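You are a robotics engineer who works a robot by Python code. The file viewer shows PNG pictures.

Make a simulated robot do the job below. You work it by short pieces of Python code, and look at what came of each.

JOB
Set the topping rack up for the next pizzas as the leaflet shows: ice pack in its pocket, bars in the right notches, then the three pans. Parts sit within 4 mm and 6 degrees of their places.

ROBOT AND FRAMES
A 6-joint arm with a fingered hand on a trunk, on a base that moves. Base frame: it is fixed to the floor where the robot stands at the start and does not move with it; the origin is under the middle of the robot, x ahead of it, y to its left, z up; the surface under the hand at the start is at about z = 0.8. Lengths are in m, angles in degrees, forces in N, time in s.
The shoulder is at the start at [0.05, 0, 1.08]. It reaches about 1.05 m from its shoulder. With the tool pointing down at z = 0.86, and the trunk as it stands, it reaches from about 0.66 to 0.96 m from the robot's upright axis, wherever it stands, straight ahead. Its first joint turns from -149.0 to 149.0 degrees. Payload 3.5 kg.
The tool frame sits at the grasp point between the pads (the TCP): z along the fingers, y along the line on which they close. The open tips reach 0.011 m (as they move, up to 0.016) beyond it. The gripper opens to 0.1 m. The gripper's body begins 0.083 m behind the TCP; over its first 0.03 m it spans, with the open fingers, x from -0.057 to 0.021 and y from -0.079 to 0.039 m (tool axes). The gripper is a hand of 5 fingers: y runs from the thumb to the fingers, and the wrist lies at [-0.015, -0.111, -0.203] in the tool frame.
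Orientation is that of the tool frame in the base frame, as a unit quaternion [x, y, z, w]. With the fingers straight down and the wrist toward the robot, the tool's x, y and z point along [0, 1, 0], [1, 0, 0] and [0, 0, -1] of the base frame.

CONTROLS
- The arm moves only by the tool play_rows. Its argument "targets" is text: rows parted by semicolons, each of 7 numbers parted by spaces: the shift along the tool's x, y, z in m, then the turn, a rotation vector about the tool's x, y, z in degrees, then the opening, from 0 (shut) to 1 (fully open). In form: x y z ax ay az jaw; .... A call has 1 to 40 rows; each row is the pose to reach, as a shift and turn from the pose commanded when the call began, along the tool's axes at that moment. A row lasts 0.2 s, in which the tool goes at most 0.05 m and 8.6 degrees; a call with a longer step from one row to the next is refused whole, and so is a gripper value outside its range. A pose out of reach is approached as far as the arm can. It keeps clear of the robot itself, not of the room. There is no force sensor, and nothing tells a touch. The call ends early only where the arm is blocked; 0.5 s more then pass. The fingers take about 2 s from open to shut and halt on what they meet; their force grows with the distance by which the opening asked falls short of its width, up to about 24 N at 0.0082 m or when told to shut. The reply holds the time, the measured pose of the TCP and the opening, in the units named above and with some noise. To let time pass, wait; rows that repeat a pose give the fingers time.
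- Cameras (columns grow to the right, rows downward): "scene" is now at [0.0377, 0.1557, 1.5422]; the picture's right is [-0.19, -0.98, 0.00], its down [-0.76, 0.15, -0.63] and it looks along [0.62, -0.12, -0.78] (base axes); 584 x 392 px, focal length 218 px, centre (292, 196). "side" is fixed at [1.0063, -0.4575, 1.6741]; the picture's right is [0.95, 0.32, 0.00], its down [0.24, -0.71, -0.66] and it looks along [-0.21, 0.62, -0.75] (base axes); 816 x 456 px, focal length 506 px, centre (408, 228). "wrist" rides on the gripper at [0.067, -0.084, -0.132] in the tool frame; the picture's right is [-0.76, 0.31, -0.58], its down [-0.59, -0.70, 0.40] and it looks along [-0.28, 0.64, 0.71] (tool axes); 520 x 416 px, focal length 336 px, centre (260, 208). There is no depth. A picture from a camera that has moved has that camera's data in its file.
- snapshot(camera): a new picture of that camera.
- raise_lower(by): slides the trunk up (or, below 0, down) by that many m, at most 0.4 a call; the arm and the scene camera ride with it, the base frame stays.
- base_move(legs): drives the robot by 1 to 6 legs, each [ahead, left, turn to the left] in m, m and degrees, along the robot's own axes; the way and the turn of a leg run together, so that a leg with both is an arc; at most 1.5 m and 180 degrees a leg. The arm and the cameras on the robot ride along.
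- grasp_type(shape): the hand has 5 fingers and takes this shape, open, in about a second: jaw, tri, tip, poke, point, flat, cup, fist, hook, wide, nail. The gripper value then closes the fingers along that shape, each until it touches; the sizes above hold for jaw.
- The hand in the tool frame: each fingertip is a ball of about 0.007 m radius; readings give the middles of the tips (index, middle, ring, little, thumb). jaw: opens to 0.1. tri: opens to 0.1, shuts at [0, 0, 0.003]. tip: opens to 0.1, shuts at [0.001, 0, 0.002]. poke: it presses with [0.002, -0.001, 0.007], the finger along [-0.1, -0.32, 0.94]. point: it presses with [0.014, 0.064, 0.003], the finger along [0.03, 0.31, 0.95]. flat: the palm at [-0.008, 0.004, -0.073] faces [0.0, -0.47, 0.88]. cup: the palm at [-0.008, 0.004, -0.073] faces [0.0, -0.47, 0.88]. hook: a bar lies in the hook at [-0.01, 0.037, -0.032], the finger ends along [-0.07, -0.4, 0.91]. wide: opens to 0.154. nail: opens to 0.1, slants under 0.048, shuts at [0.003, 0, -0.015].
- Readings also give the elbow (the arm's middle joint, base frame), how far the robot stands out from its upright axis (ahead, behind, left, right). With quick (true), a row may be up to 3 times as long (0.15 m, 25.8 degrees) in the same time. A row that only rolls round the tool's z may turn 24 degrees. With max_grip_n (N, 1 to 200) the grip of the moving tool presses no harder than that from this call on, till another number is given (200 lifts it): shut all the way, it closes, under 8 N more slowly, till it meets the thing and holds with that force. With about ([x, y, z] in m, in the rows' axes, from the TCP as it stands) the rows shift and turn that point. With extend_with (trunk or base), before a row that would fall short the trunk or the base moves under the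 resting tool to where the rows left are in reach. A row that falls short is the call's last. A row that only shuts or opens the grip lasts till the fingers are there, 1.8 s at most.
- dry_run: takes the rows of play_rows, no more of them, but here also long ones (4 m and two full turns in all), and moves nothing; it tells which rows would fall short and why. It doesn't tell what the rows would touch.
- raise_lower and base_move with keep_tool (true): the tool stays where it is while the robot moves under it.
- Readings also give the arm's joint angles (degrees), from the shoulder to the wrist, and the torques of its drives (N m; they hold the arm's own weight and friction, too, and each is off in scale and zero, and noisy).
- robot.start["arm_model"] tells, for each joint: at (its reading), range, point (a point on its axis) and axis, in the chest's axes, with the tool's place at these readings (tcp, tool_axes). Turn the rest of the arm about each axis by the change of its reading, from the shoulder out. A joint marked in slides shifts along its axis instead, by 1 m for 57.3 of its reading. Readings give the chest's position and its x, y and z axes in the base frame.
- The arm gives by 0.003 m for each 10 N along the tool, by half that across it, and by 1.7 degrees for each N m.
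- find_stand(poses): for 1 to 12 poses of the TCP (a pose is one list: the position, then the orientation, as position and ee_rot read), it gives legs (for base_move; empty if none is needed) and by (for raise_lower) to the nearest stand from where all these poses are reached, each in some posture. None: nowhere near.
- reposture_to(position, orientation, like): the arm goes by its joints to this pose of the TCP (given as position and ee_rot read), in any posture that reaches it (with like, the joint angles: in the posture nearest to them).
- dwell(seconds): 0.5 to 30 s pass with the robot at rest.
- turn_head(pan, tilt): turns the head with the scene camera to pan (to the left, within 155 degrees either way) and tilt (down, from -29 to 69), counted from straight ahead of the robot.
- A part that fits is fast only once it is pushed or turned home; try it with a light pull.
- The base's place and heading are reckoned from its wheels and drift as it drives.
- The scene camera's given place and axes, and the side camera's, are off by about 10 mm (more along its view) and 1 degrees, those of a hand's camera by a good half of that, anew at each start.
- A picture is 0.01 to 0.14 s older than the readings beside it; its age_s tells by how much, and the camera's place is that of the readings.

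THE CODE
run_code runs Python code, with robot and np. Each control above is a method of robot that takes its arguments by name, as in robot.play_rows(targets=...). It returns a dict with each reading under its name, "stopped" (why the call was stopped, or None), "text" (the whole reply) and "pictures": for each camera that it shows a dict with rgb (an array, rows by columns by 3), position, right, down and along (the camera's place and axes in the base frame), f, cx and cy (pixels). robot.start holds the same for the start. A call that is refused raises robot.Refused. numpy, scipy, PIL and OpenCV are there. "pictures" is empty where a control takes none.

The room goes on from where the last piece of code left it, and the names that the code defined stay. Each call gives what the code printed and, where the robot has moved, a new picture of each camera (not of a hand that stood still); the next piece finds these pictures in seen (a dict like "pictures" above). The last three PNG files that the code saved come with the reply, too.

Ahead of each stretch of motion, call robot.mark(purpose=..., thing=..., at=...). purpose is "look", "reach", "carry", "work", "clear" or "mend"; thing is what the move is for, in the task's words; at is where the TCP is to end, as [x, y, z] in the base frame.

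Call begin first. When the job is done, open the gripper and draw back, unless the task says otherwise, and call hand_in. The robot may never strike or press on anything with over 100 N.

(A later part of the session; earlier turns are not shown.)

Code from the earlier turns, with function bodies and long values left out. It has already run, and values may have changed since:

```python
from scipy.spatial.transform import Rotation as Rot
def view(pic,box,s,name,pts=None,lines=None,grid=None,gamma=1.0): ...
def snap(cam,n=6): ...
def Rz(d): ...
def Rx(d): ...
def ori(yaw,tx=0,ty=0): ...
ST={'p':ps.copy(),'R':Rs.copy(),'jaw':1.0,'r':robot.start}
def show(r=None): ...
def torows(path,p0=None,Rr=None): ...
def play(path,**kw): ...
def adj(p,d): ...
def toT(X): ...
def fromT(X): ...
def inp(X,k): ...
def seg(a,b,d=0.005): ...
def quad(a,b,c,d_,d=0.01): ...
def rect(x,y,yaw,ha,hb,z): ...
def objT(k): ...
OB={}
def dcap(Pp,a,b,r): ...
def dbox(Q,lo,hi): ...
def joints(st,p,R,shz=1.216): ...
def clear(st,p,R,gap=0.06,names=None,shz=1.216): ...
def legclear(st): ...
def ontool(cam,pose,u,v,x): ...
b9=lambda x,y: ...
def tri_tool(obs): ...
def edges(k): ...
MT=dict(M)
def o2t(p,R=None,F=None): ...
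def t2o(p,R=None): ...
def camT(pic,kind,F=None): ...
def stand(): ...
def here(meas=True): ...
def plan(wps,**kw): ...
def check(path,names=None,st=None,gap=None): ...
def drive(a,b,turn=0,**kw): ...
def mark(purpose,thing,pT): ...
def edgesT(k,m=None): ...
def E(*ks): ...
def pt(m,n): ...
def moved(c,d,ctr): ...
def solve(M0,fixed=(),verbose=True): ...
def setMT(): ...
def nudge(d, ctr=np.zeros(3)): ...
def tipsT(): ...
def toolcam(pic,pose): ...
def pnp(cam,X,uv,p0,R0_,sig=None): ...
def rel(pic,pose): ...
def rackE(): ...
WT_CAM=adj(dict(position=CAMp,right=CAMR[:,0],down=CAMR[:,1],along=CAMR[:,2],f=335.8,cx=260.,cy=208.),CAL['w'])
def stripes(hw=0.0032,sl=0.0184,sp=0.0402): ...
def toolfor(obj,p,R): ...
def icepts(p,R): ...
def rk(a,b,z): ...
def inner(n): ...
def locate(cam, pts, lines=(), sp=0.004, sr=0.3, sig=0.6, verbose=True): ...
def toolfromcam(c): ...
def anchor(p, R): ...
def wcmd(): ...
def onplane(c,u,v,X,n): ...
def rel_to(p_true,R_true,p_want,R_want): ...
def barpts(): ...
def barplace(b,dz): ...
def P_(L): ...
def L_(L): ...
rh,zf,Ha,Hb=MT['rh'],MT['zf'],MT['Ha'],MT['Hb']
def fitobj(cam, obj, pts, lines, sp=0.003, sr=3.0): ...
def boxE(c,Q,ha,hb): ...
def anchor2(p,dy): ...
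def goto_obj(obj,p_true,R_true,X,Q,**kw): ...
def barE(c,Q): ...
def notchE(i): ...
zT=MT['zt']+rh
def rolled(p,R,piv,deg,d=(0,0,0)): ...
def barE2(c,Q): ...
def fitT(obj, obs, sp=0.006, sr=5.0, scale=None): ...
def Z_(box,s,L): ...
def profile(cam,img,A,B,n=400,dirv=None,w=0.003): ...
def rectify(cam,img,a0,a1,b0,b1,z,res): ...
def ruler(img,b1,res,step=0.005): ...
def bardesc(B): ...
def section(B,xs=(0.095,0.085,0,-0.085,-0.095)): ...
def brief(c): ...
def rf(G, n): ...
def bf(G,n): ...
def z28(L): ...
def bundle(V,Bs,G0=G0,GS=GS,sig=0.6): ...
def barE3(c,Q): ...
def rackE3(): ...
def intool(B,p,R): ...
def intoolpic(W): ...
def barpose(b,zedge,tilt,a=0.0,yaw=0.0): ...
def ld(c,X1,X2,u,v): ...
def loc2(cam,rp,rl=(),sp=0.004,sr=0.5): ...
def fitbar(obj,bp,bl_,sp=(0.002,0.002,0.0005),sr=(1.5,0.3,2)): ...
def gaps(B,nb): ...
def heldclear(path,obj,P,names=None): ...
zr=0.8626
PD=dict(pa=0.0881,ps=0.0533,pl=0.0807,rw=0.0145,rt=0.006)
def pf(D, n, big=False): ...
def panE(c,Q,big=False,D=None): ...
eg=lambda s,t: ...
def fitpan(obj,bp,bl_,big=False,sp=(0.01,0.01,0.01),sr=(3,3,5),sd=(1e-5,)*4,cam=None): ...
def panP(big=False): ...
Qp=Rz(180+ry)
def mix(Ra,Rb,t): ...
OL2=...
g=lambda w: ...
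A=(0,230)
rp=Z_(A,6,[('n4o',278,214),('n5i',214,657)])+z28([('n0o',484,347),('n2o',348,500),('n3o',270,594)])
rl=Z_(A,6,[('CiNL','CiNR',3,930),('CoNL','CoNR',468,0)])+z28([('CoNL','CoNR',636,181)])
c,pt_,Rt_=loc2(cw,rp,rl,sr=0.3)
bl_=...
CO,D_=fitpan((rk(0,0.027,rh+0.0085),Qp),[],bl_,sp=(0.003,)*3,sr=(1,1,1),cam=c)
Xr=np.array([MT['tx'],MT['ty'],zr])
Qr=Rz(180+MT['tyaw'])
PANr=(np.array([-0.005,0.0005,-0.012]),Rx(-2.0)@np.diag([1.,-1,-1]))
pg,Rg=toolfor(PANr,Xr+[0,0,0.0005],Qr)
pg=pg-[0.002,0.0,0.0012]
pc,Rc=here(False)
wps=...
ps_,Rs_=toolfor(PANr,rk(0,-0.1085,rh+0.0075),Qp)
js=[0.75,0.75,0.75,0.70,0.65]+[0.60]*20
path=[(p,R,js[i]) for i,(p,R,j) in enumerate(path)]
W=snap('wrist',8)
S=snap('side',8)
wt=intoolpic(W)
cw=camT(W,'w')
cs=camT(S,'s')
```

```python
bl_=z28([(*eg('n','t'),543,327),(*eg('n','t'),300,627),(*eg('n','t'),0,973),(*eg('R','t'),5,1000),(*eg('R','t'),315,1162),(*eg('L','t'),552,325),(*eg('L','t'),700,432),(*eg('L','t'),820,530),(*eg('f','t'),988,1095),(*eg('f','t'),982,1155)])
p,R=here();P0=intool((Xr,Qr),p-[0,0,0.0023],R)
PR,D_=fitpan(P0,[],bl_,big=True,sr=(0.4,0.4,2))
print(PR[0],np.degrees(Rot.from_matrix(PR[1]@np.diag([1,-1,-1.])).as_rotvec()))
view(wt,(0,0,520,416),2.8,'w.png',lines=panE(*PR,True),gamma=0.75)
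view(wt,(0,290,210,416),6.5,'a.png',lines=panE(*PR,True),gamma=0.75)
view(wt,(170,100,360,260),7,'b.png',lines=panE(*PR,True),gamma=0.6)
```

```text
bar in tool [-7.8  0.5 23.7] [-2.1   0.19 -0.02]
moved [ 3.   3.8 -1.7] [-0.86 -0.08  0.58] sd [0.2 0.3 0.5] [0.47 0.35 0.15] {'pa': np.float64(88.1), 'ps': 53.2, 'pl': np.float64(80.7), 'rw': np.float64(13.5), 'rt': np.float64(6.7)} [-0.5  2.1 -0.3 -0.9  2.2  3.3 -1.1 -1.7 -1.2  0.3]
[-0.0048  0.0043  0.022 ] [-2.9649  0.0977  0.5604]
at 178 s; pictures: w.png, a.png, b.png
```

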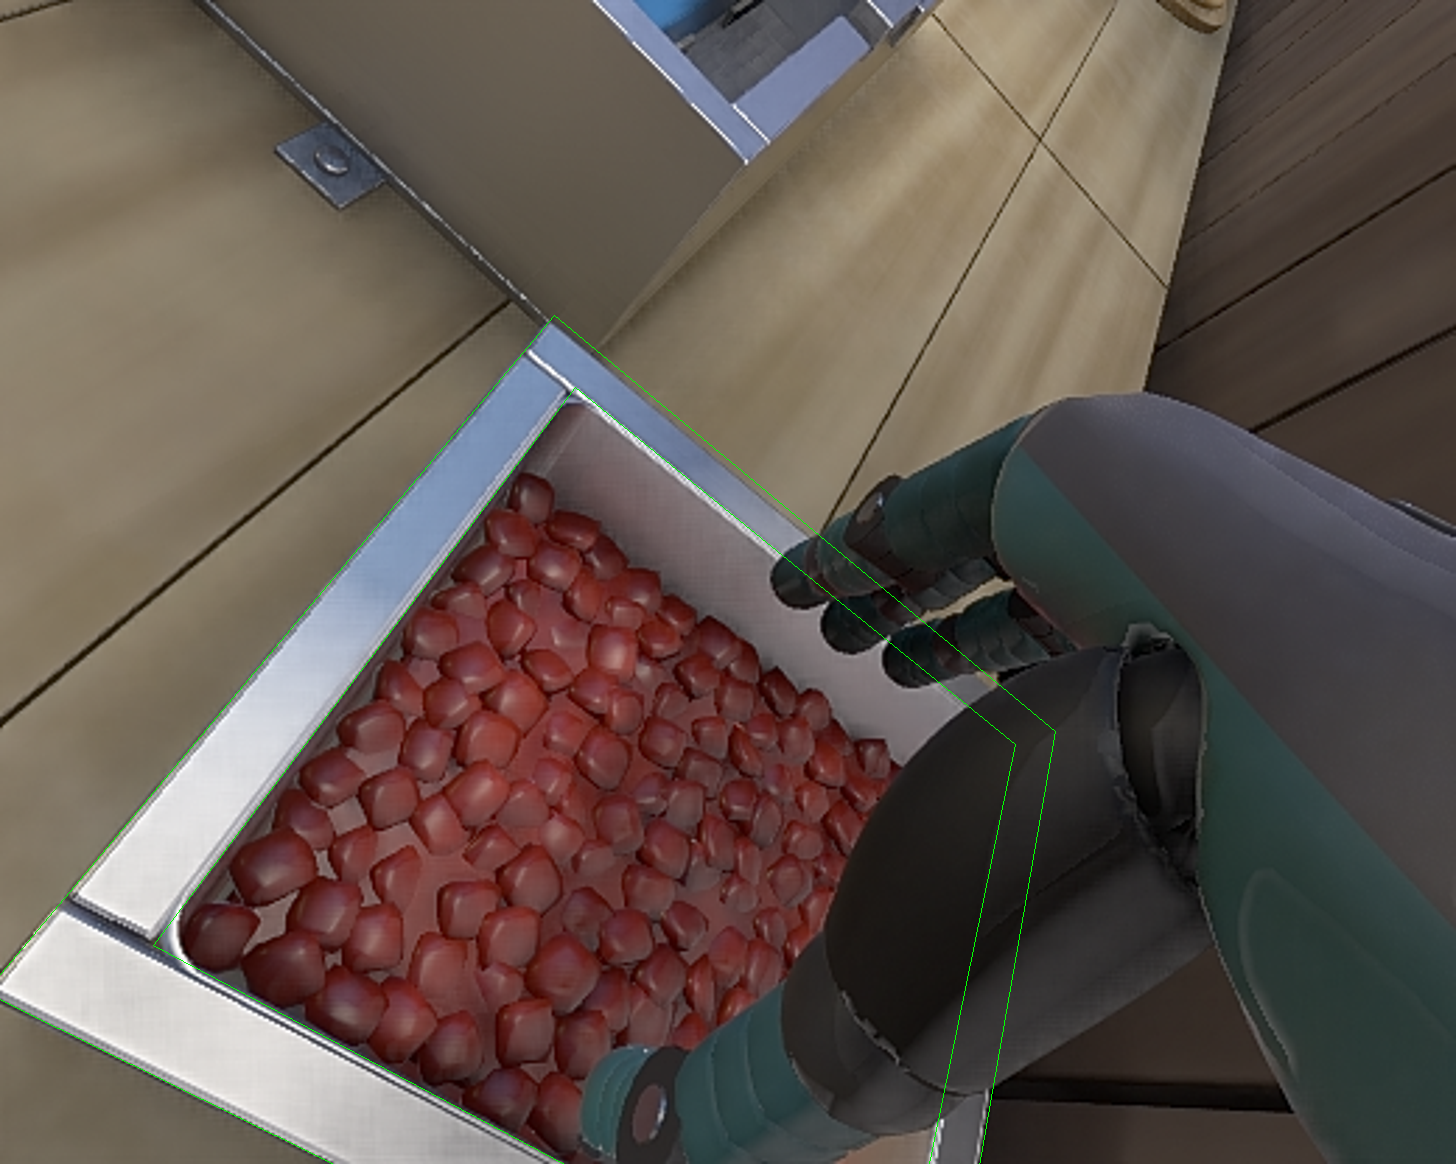

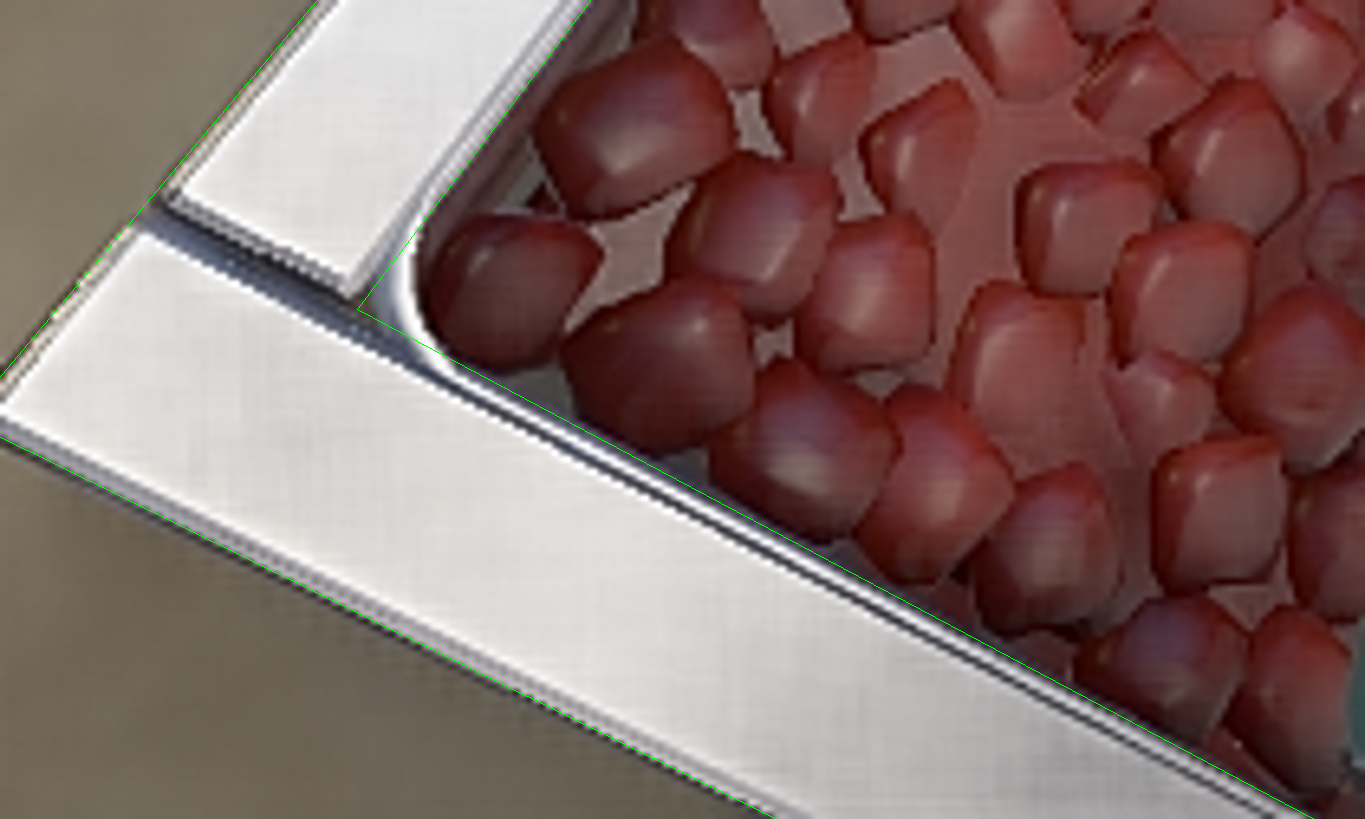

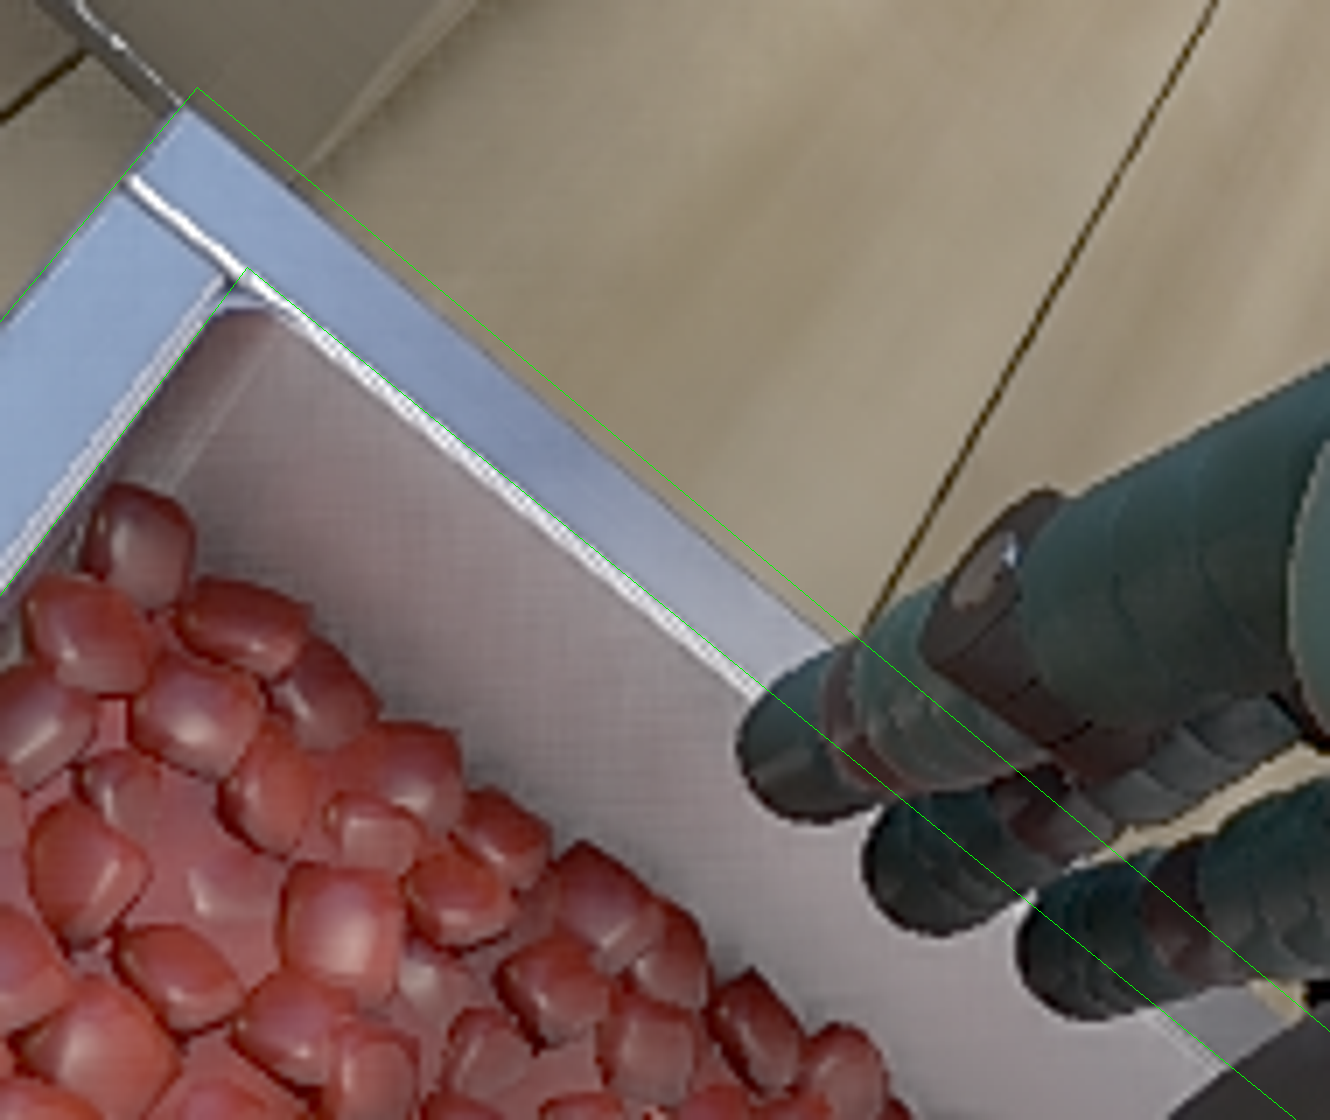

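```python
bl_=Z_((170,100),7,[(*eg('n','t'),178,110),(*eg('n','t'),5,320),(*eg('L','t'),195,107),(*eg('L','t'),520,385),(*eg('L','t'),835,640),(*eg('L','t'),1270,1000)])+\
 Z_((0,290),6.5,[(*eg('n','t'),318,0),(*eg('n','t'),3,378),(*eg('R','t'),3,438),(*eg('R','t'),400,638),(*eg('R','t'),770,818)])+z28([(*eg('f','t'),989,1095),(*eg('f','t'),982,1155)])
PR,D_=fitpan(P0,[],bl_,big=True,sr=(0.3,0.3,2),sp=(0.01,0.01,0.002),sd=(0.0003,0.002,1e-5,1e-5))
print(PR[0],np.degrees(Rot.from_matrix(PR[1]@np.diag([1,-1,-1.])).as_rotvec()))
rp=z28([('CoFR',747,163),('CiFR',733,105)]);rl=z28([('CoFR','CoNR',597,2),('CiFR','CiNR',637,2),('CoFR','CoFL',870,48)])
c,pt_,Rt_=loc2(cw,rp,rl,sr=0.3)
print('red world',pt_+Rt_@PR[0],Xr,np.degrees(Rot.from_matrix(Rt_@PR[1]).as_euler('ZYX')))
view(wt,(0,0,520,416),2.8,'w.png',lines=panE(*PR,True,D_),gamma=0.75)
```

```text
moved [ 2.9  3.6 -1. ] [ 0.04 -0.04  0.53] sd [0.3 0.5 0.7] [0.3  0.21 0.1 ] {'pa': np.float64(88.1), 'ps': 53.2, 'pl': np.float64(80.5), 'rw': np.float64(13.5), 'rt': np.float64(6.7)} [-0.2  0.2 -0.3  0.6 -0.1 -0.1 -0.2  0.2 -0.4  0.3  0.1 -0.5  0.5]
[-0.005   0.0042  0.0228] [-2.0632  0.1368  0.5085]
shift mm [ 2.9 -2.5 -3.3] turn [-0.11 -0.18  0.07] rms 0.3 sd [1.3 3.4 2.3]
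[ 0.6 -0.  -0.2 -0.2  0.3  0.2  0. ]
tool [ 0.1728 -0.3274  0.8856] cmd [ 0.172  -0.3257  0.8859] [ 0.06 -0.31  0.07]
red world [ 0.1775 -0.3235  0.8628] [ 0.1789 -0.3243  0.8626] [-174.9248    0.1823   -0.0936]
at 178 s; pictures: w.png
```

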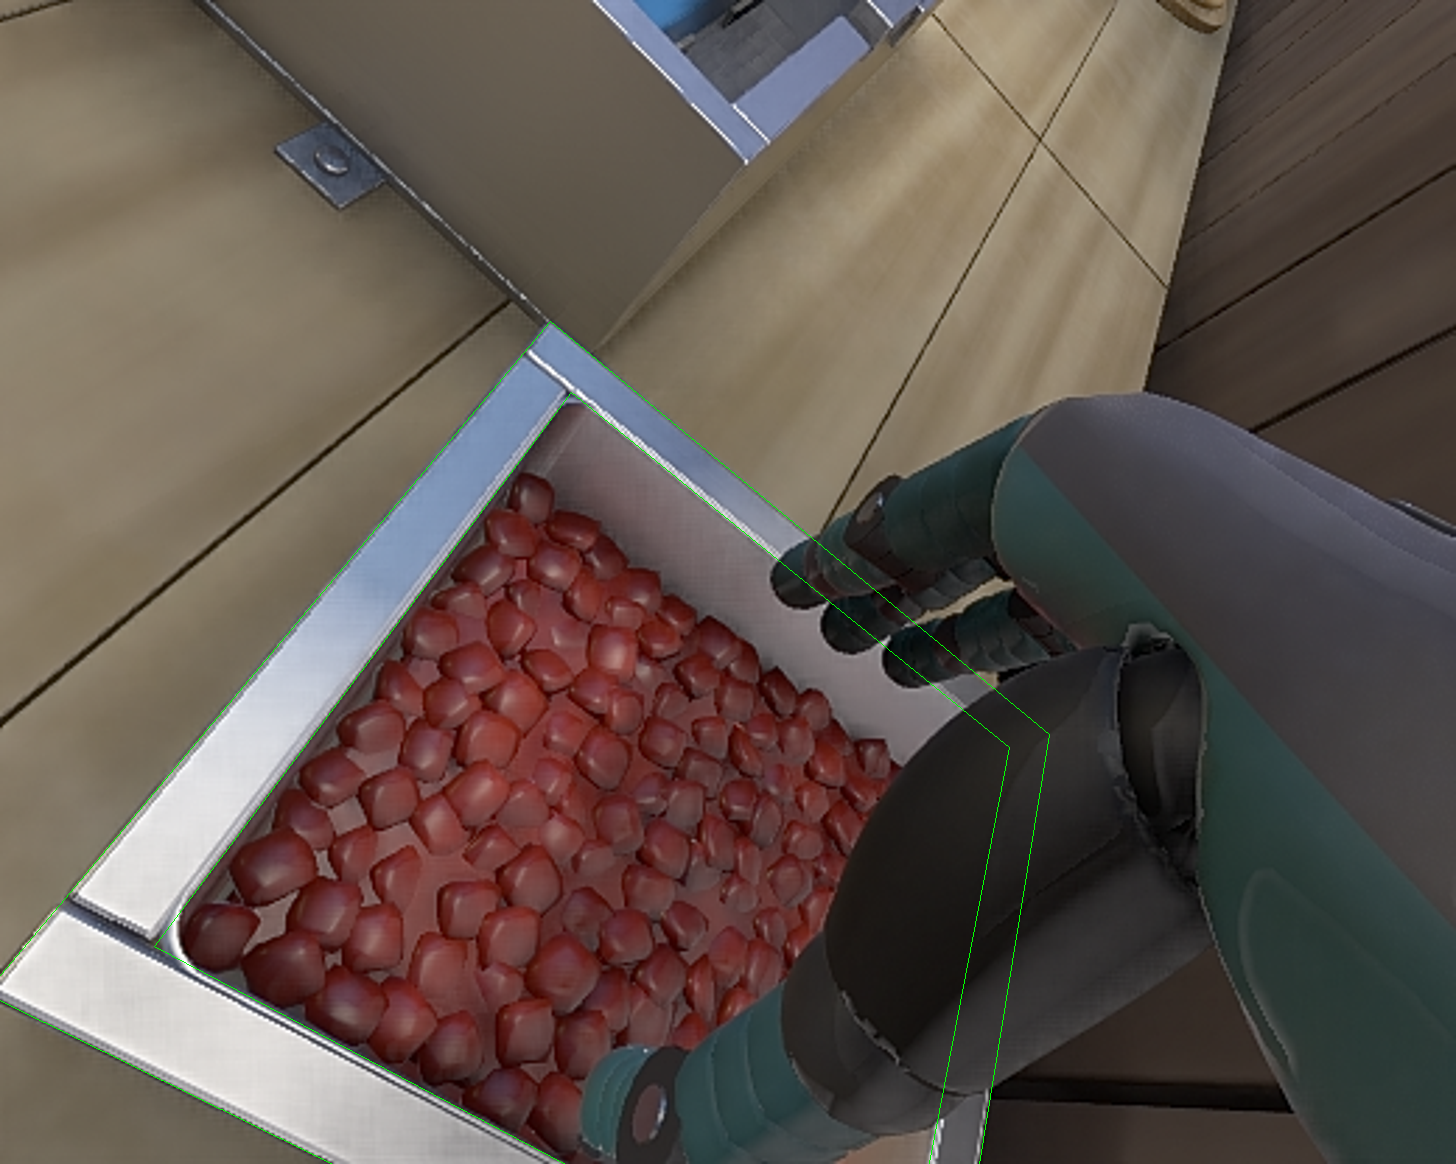

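```python
PD['pl']=0.0805
def ray(cam,u,v): 
    d=cam['along']+cam['right']*(u-cam['cx'])/cam['f']+cam['down']*(v-cam['cy'])/cam['f'];return cam['position'],d
for u,v in ((530,472),(580,513),(650,572),(722,618),(775,670),(815,692),(878,740)):
    o,d=ray(WT_CAM,u/2.8,v/2.8);o=PR[1].T@(o-PR[0]);d=PR[1].T@d
    t=(-0.061-o[1])/d[1];print(np.round((o+t*d)*1000,1),end=' ')
pw,Rw=toolfor(PANr,np.zeros(3),np.eye(3))
print();print([np.round((pw+Rw@np.array(t))*1000,1) for t in ST['r']['fingertips']])
```

```text
[ 70.2 -61.  -25.5] [ 54.3 -61.  -26.4] [ 30.4 -61.  -28.1] [  8.  -61.  -24.9] [-14.1 -61.  -28.9] [-26.4 -61.  -25.8] [-50.5 -61.  -25.6] 
[array([ 10.4, -51. , -14.3]), array([ -6.5, -51.6, -18.1]), array([-21.8, -54. , -14.5]), array([-37. , -51.3,   5.2]), array([  5.4,  54.4, -12.9])]
at 178 s; pictures: none, as the robot has not moved
```

```python
pc,Rc=here(False)
PANr=(np.array([-0.005,0.0003,-0.0115]),PR[1])
pe=pc+Rc@(PR[0]-PANr[0]);Re=Rz(-0.3)@Rc;print(pe)
mark('reach','red pan',pe)
path=plan([([pe[0],pe[1],pc[2]-0.011],Re,0.60),(pe,Re,0.60)],v=0.013,rnd=0.004)
r=play(path);show()
W=snap('wrist',8);S=snap('side',8);wt=intoolpic(W);cs=camT(S,'s')
view(wt,(0,0,520,416),2.8,'w.png',lines=panE(*PANr,True),gamma=0.75)
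view(cs,(450,240,590,365),9,'s2.png')
```

```text
[ 0.1717 -0.323   0.8516]
err mm [-0.9 -0.4  1.7] deg [-0.05 -0.21  0.29]
  stopped None
  time 179.8
  position [1.0117, 0.091, 0.8533]
  ee_rot [-0.128, 0.992, -0.018, 0.004]
  finger_gap 0.0922
  fingertips [[0.0054, 0.052, 0.0005], [-0.0115, 0.0527, 0.0043], [-0.0268, 0.055, 0.0006], [-0.042, 0.0516, -0.019], [0.0004, -0.0534, 0.0028]]
  joint angles [11.4, 78.2, 0.0, 16.6, 31.4, -94.2, -117.7]
  joint torques [-0.23, 19.1, 0.09, -5.29, 0.77, -0.25, 0.07]
  trunk travel left (down, up) [-0.712, -0.002]
  robot x, y, heading [0.2601, 0.1319, 0.6]
  chest position [0.2634, 0.1351, 1.2166]
at 180 s; pictures: scene, wrist, side, w.png, s2.png
```

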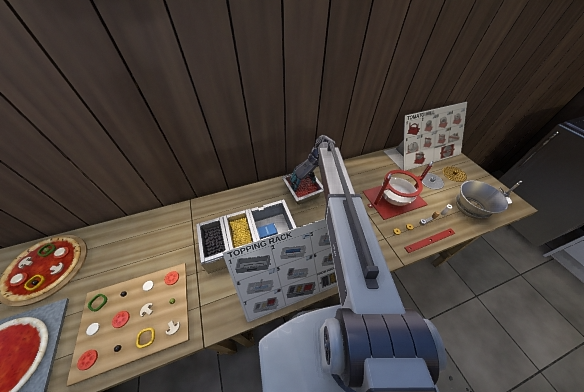

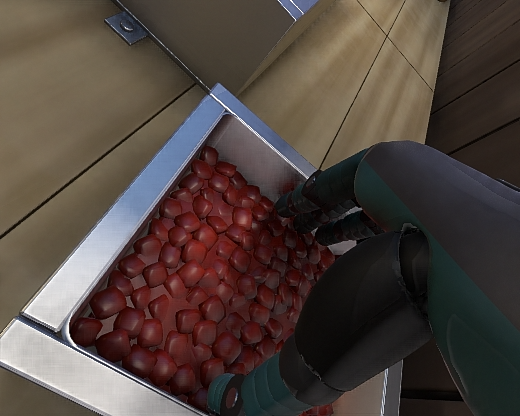

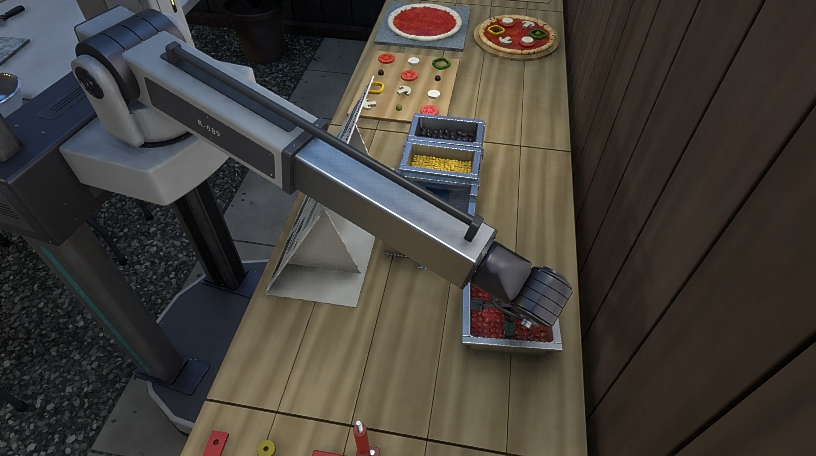

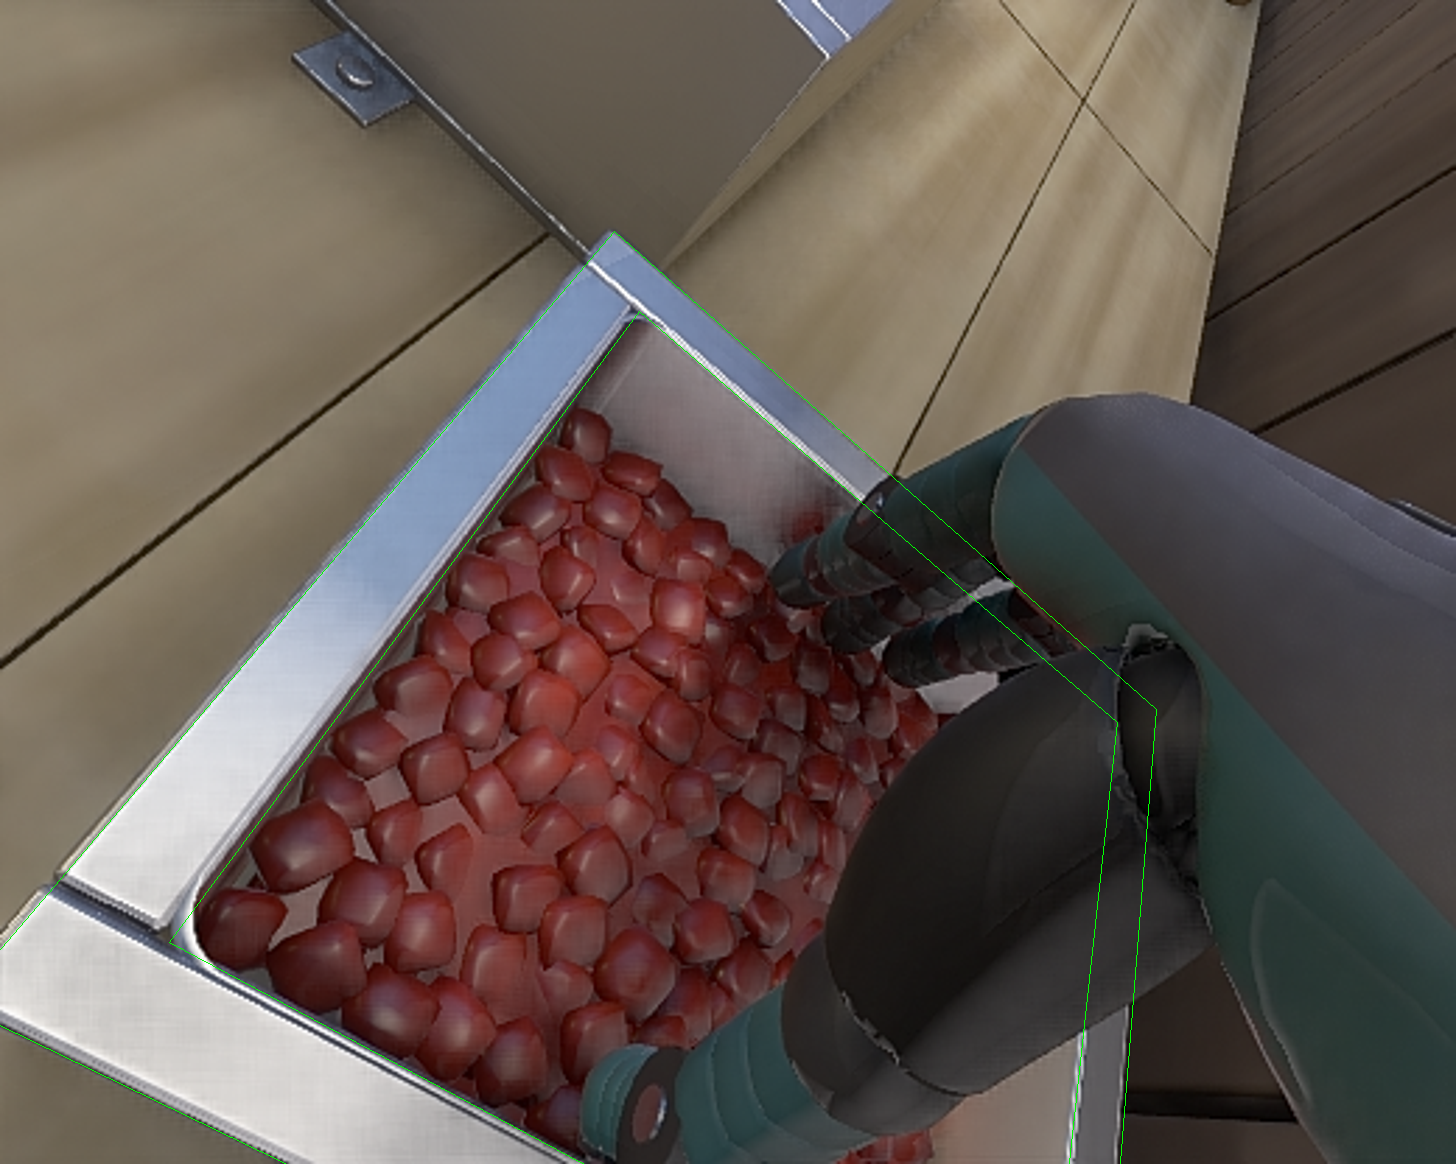

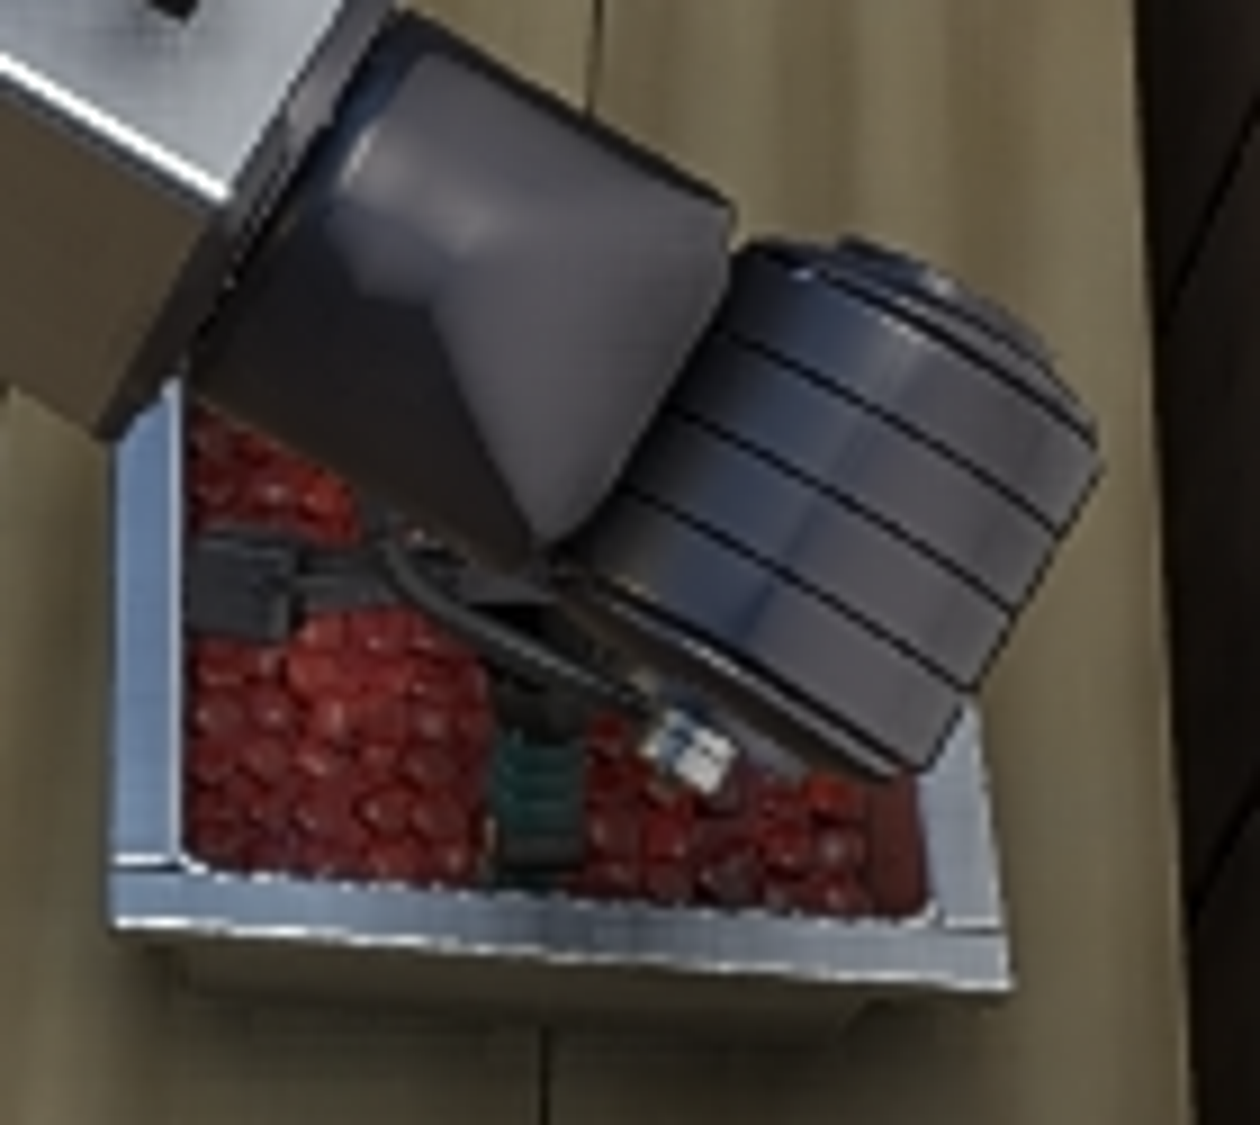

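```python
pc,Rc=here(False)
mark('reach','red pan',pc)
r=play([(*t2o(pc,Rc),0.67),(*t2o(pc,Rc),0.755)]);show()
W=snap('wrist',8);S=snap('side',8);wt=intoolpic(W);cs=camT(S,'s')
view(wt,(0,0,520,416),2.8,'w.png',lines=panE(*PANr,True),gamma=0.75)
view(cs,(450,240,590,365),9,'s2.png')
for t in ST['r']['fingertips']: print(np.round(PANr[1].T@(np.array(t)-PANr[0])*1000,1))
```

```text
err mm [-0.8  0.1  1.7] deg [ 0.29 -0.17  0.29]
  stopped None
  time 181.5
  position [1.0118, 0.0915, 0.8533]
  ee_rot [-0.128, 0.992, -0.015, 0.004]
  finger_gap 0.1196
  fingertips [[0.0063, 0.0606, -0.0038], [-0.0105, 0.0612, 0.0], [-0.0271, 0.0614, -0.0032], [-0.0431, 0.0609, -0.0258], [-0.0013, -0.0516, 0.0028]]
  joint angles [11.4, 78.2, 0.0, 16.6, 31.5, -94.2, -117.7]
  joint torques [0.84, 19.17, 0.28, -5.77, 0.52, -0.36, 0.18]
  trunk travel left (down, up) [-0.712, -0.002]
  robot x, y, heading [0.2601, 0.1318, 0.6]
  chest position [0.2635, 0.1351, 1.2167]
[ 11.8 -59.9  -9.9]
[ -5.  -60.5 -13.7]
[-21.6 -61.  -10.4]
[-37.5 -61.4  12.2]
[  3.2  52.4 -12.4]
at 181 s; pictures: scene, wrist, side, w.png, s2.png
```

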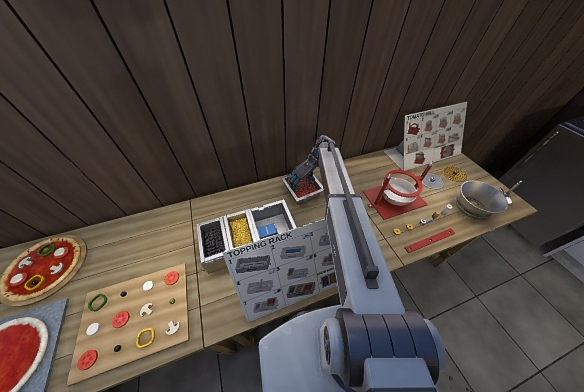

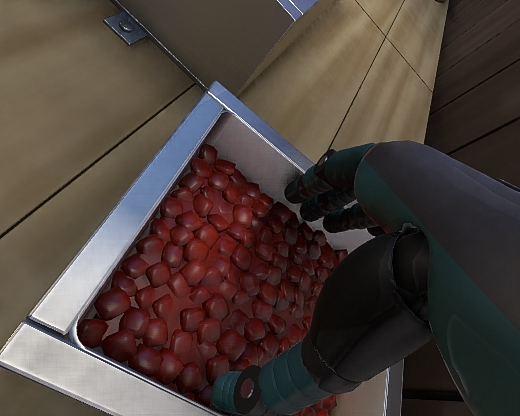

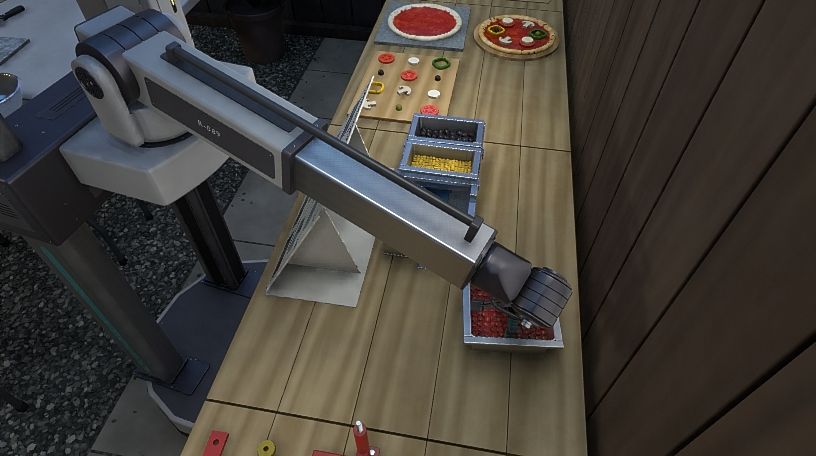

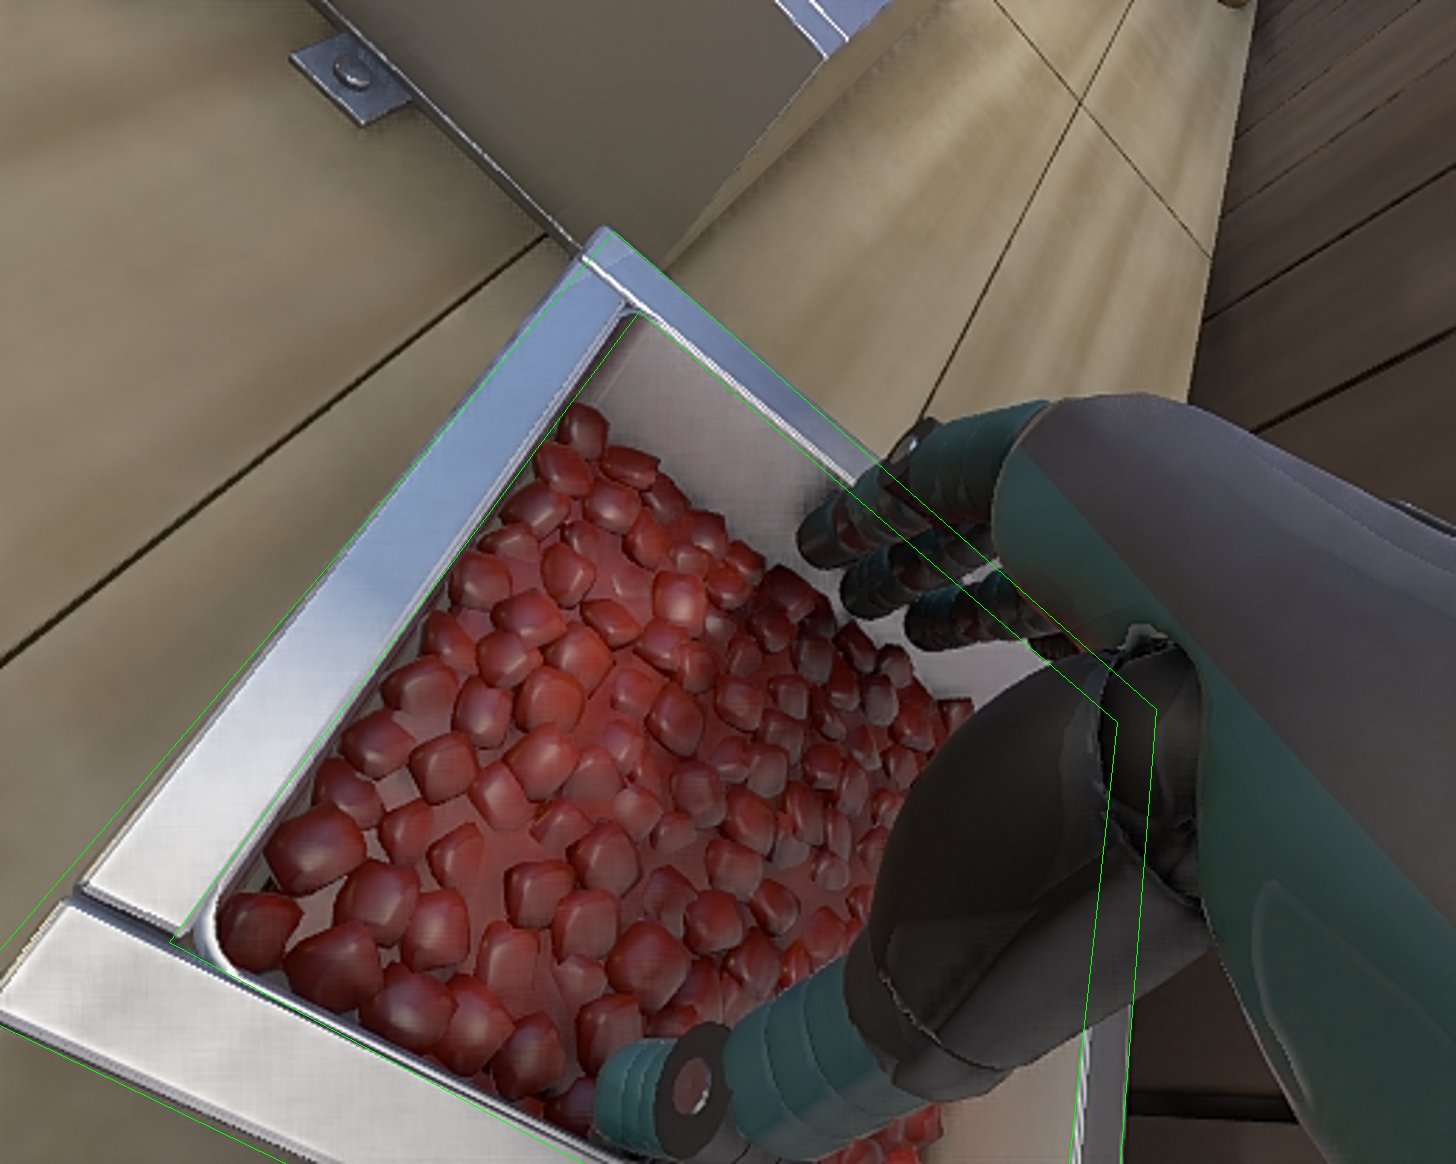

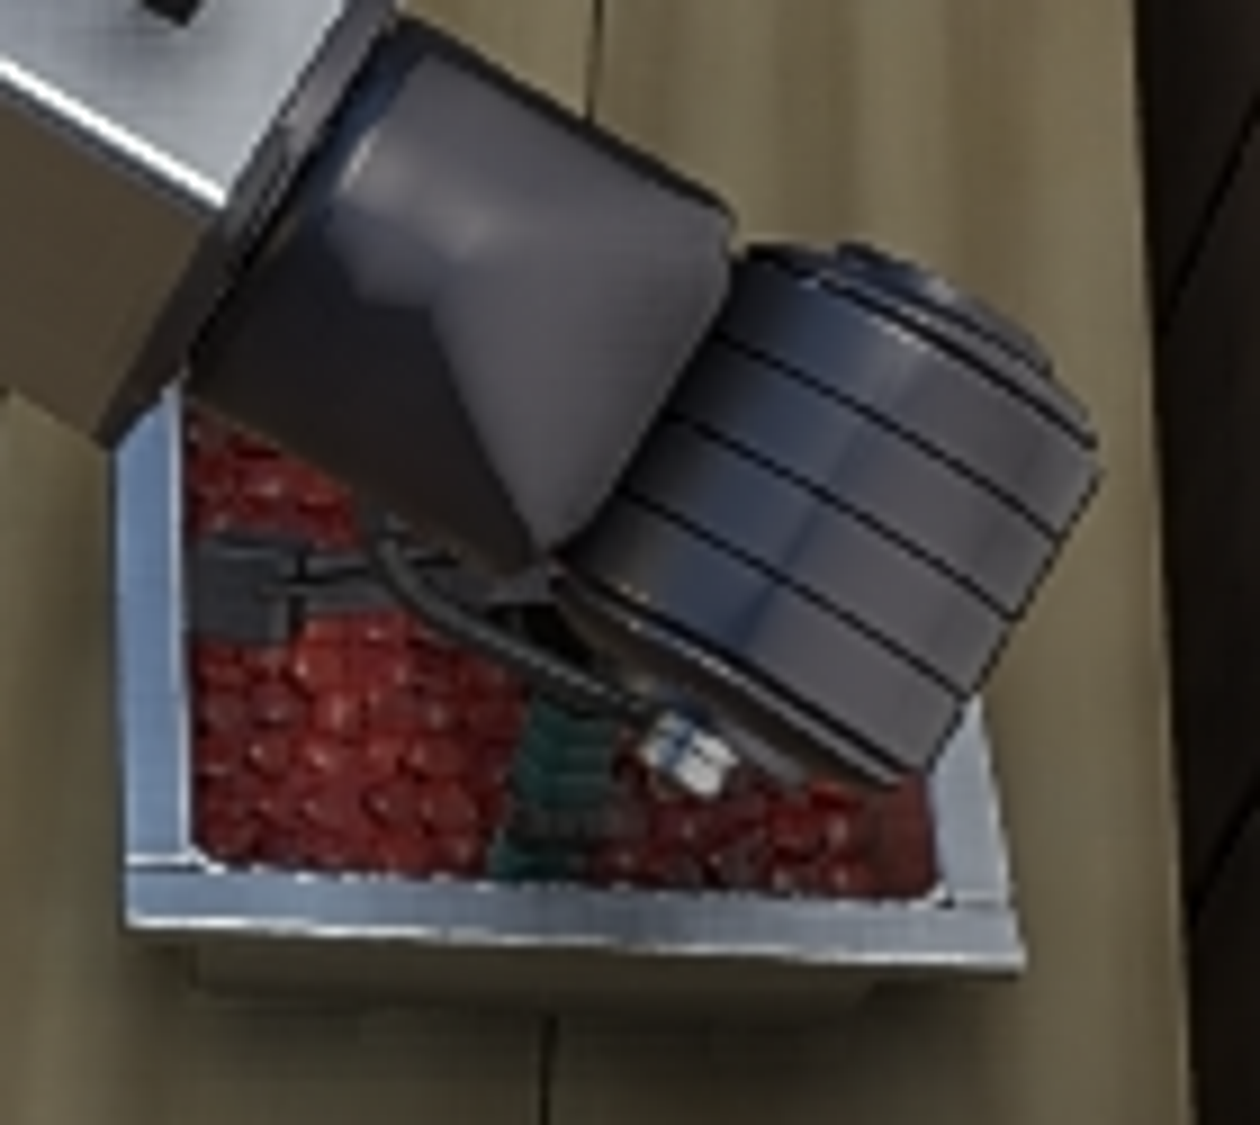

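```python
W0=W
pc,Rc=here(False)
mark('carry','red pan',[-0.005,-0.108,0.89])
r=play(plan([(pc+[0,0,0.012],Rc,0.755)],v=0.006));show()
W=snap('wrist',8);S=snap('side',8);wt=intoolpic(W);cs=camT(S,'s')
view(wt,(0,0,520,416),2.8,'w.png',lines=panE(*PANr,True),gamma=0.75)
view(cs,(450,240,590,365),9,'s2.png')
```

```text
err mm [-0.6  1.2  1. ] deg [-0.18 -0.11  0.28]
  stopped None
  time 183.5
  position [1.012, 0.0926, 0.8646]
  ee_rot [-0.128, 0.992, -0.019, 0.003]
  finger_gap 0.1243
  fingertips [[0.0068, 0.0602, -0.0034], [-0.0105, 0.0612, 0.0], [-0.0273, 0.0636, -0.0031], [-0.0431, 0.0609, -0.0258], [0.0003, -0.0547, 0.0044]]
  joint angles [11.3, 79.0, 0.0, 16.4, 31.3, -94.8, -117.2]
  joint torques [0.52, 21.43, 0.33, -5.52, 1.14, -0.62, 0.07]
  trunk travel left (down, up) [-0.712, -0.002]
  robot x, y, heading [0.2601, 0.1319, 0.6]
  chest position [0.2637, 0.1351, 1.2166]
at 184 s; pictures: scene, wrist, side, w.png, s2.png
```

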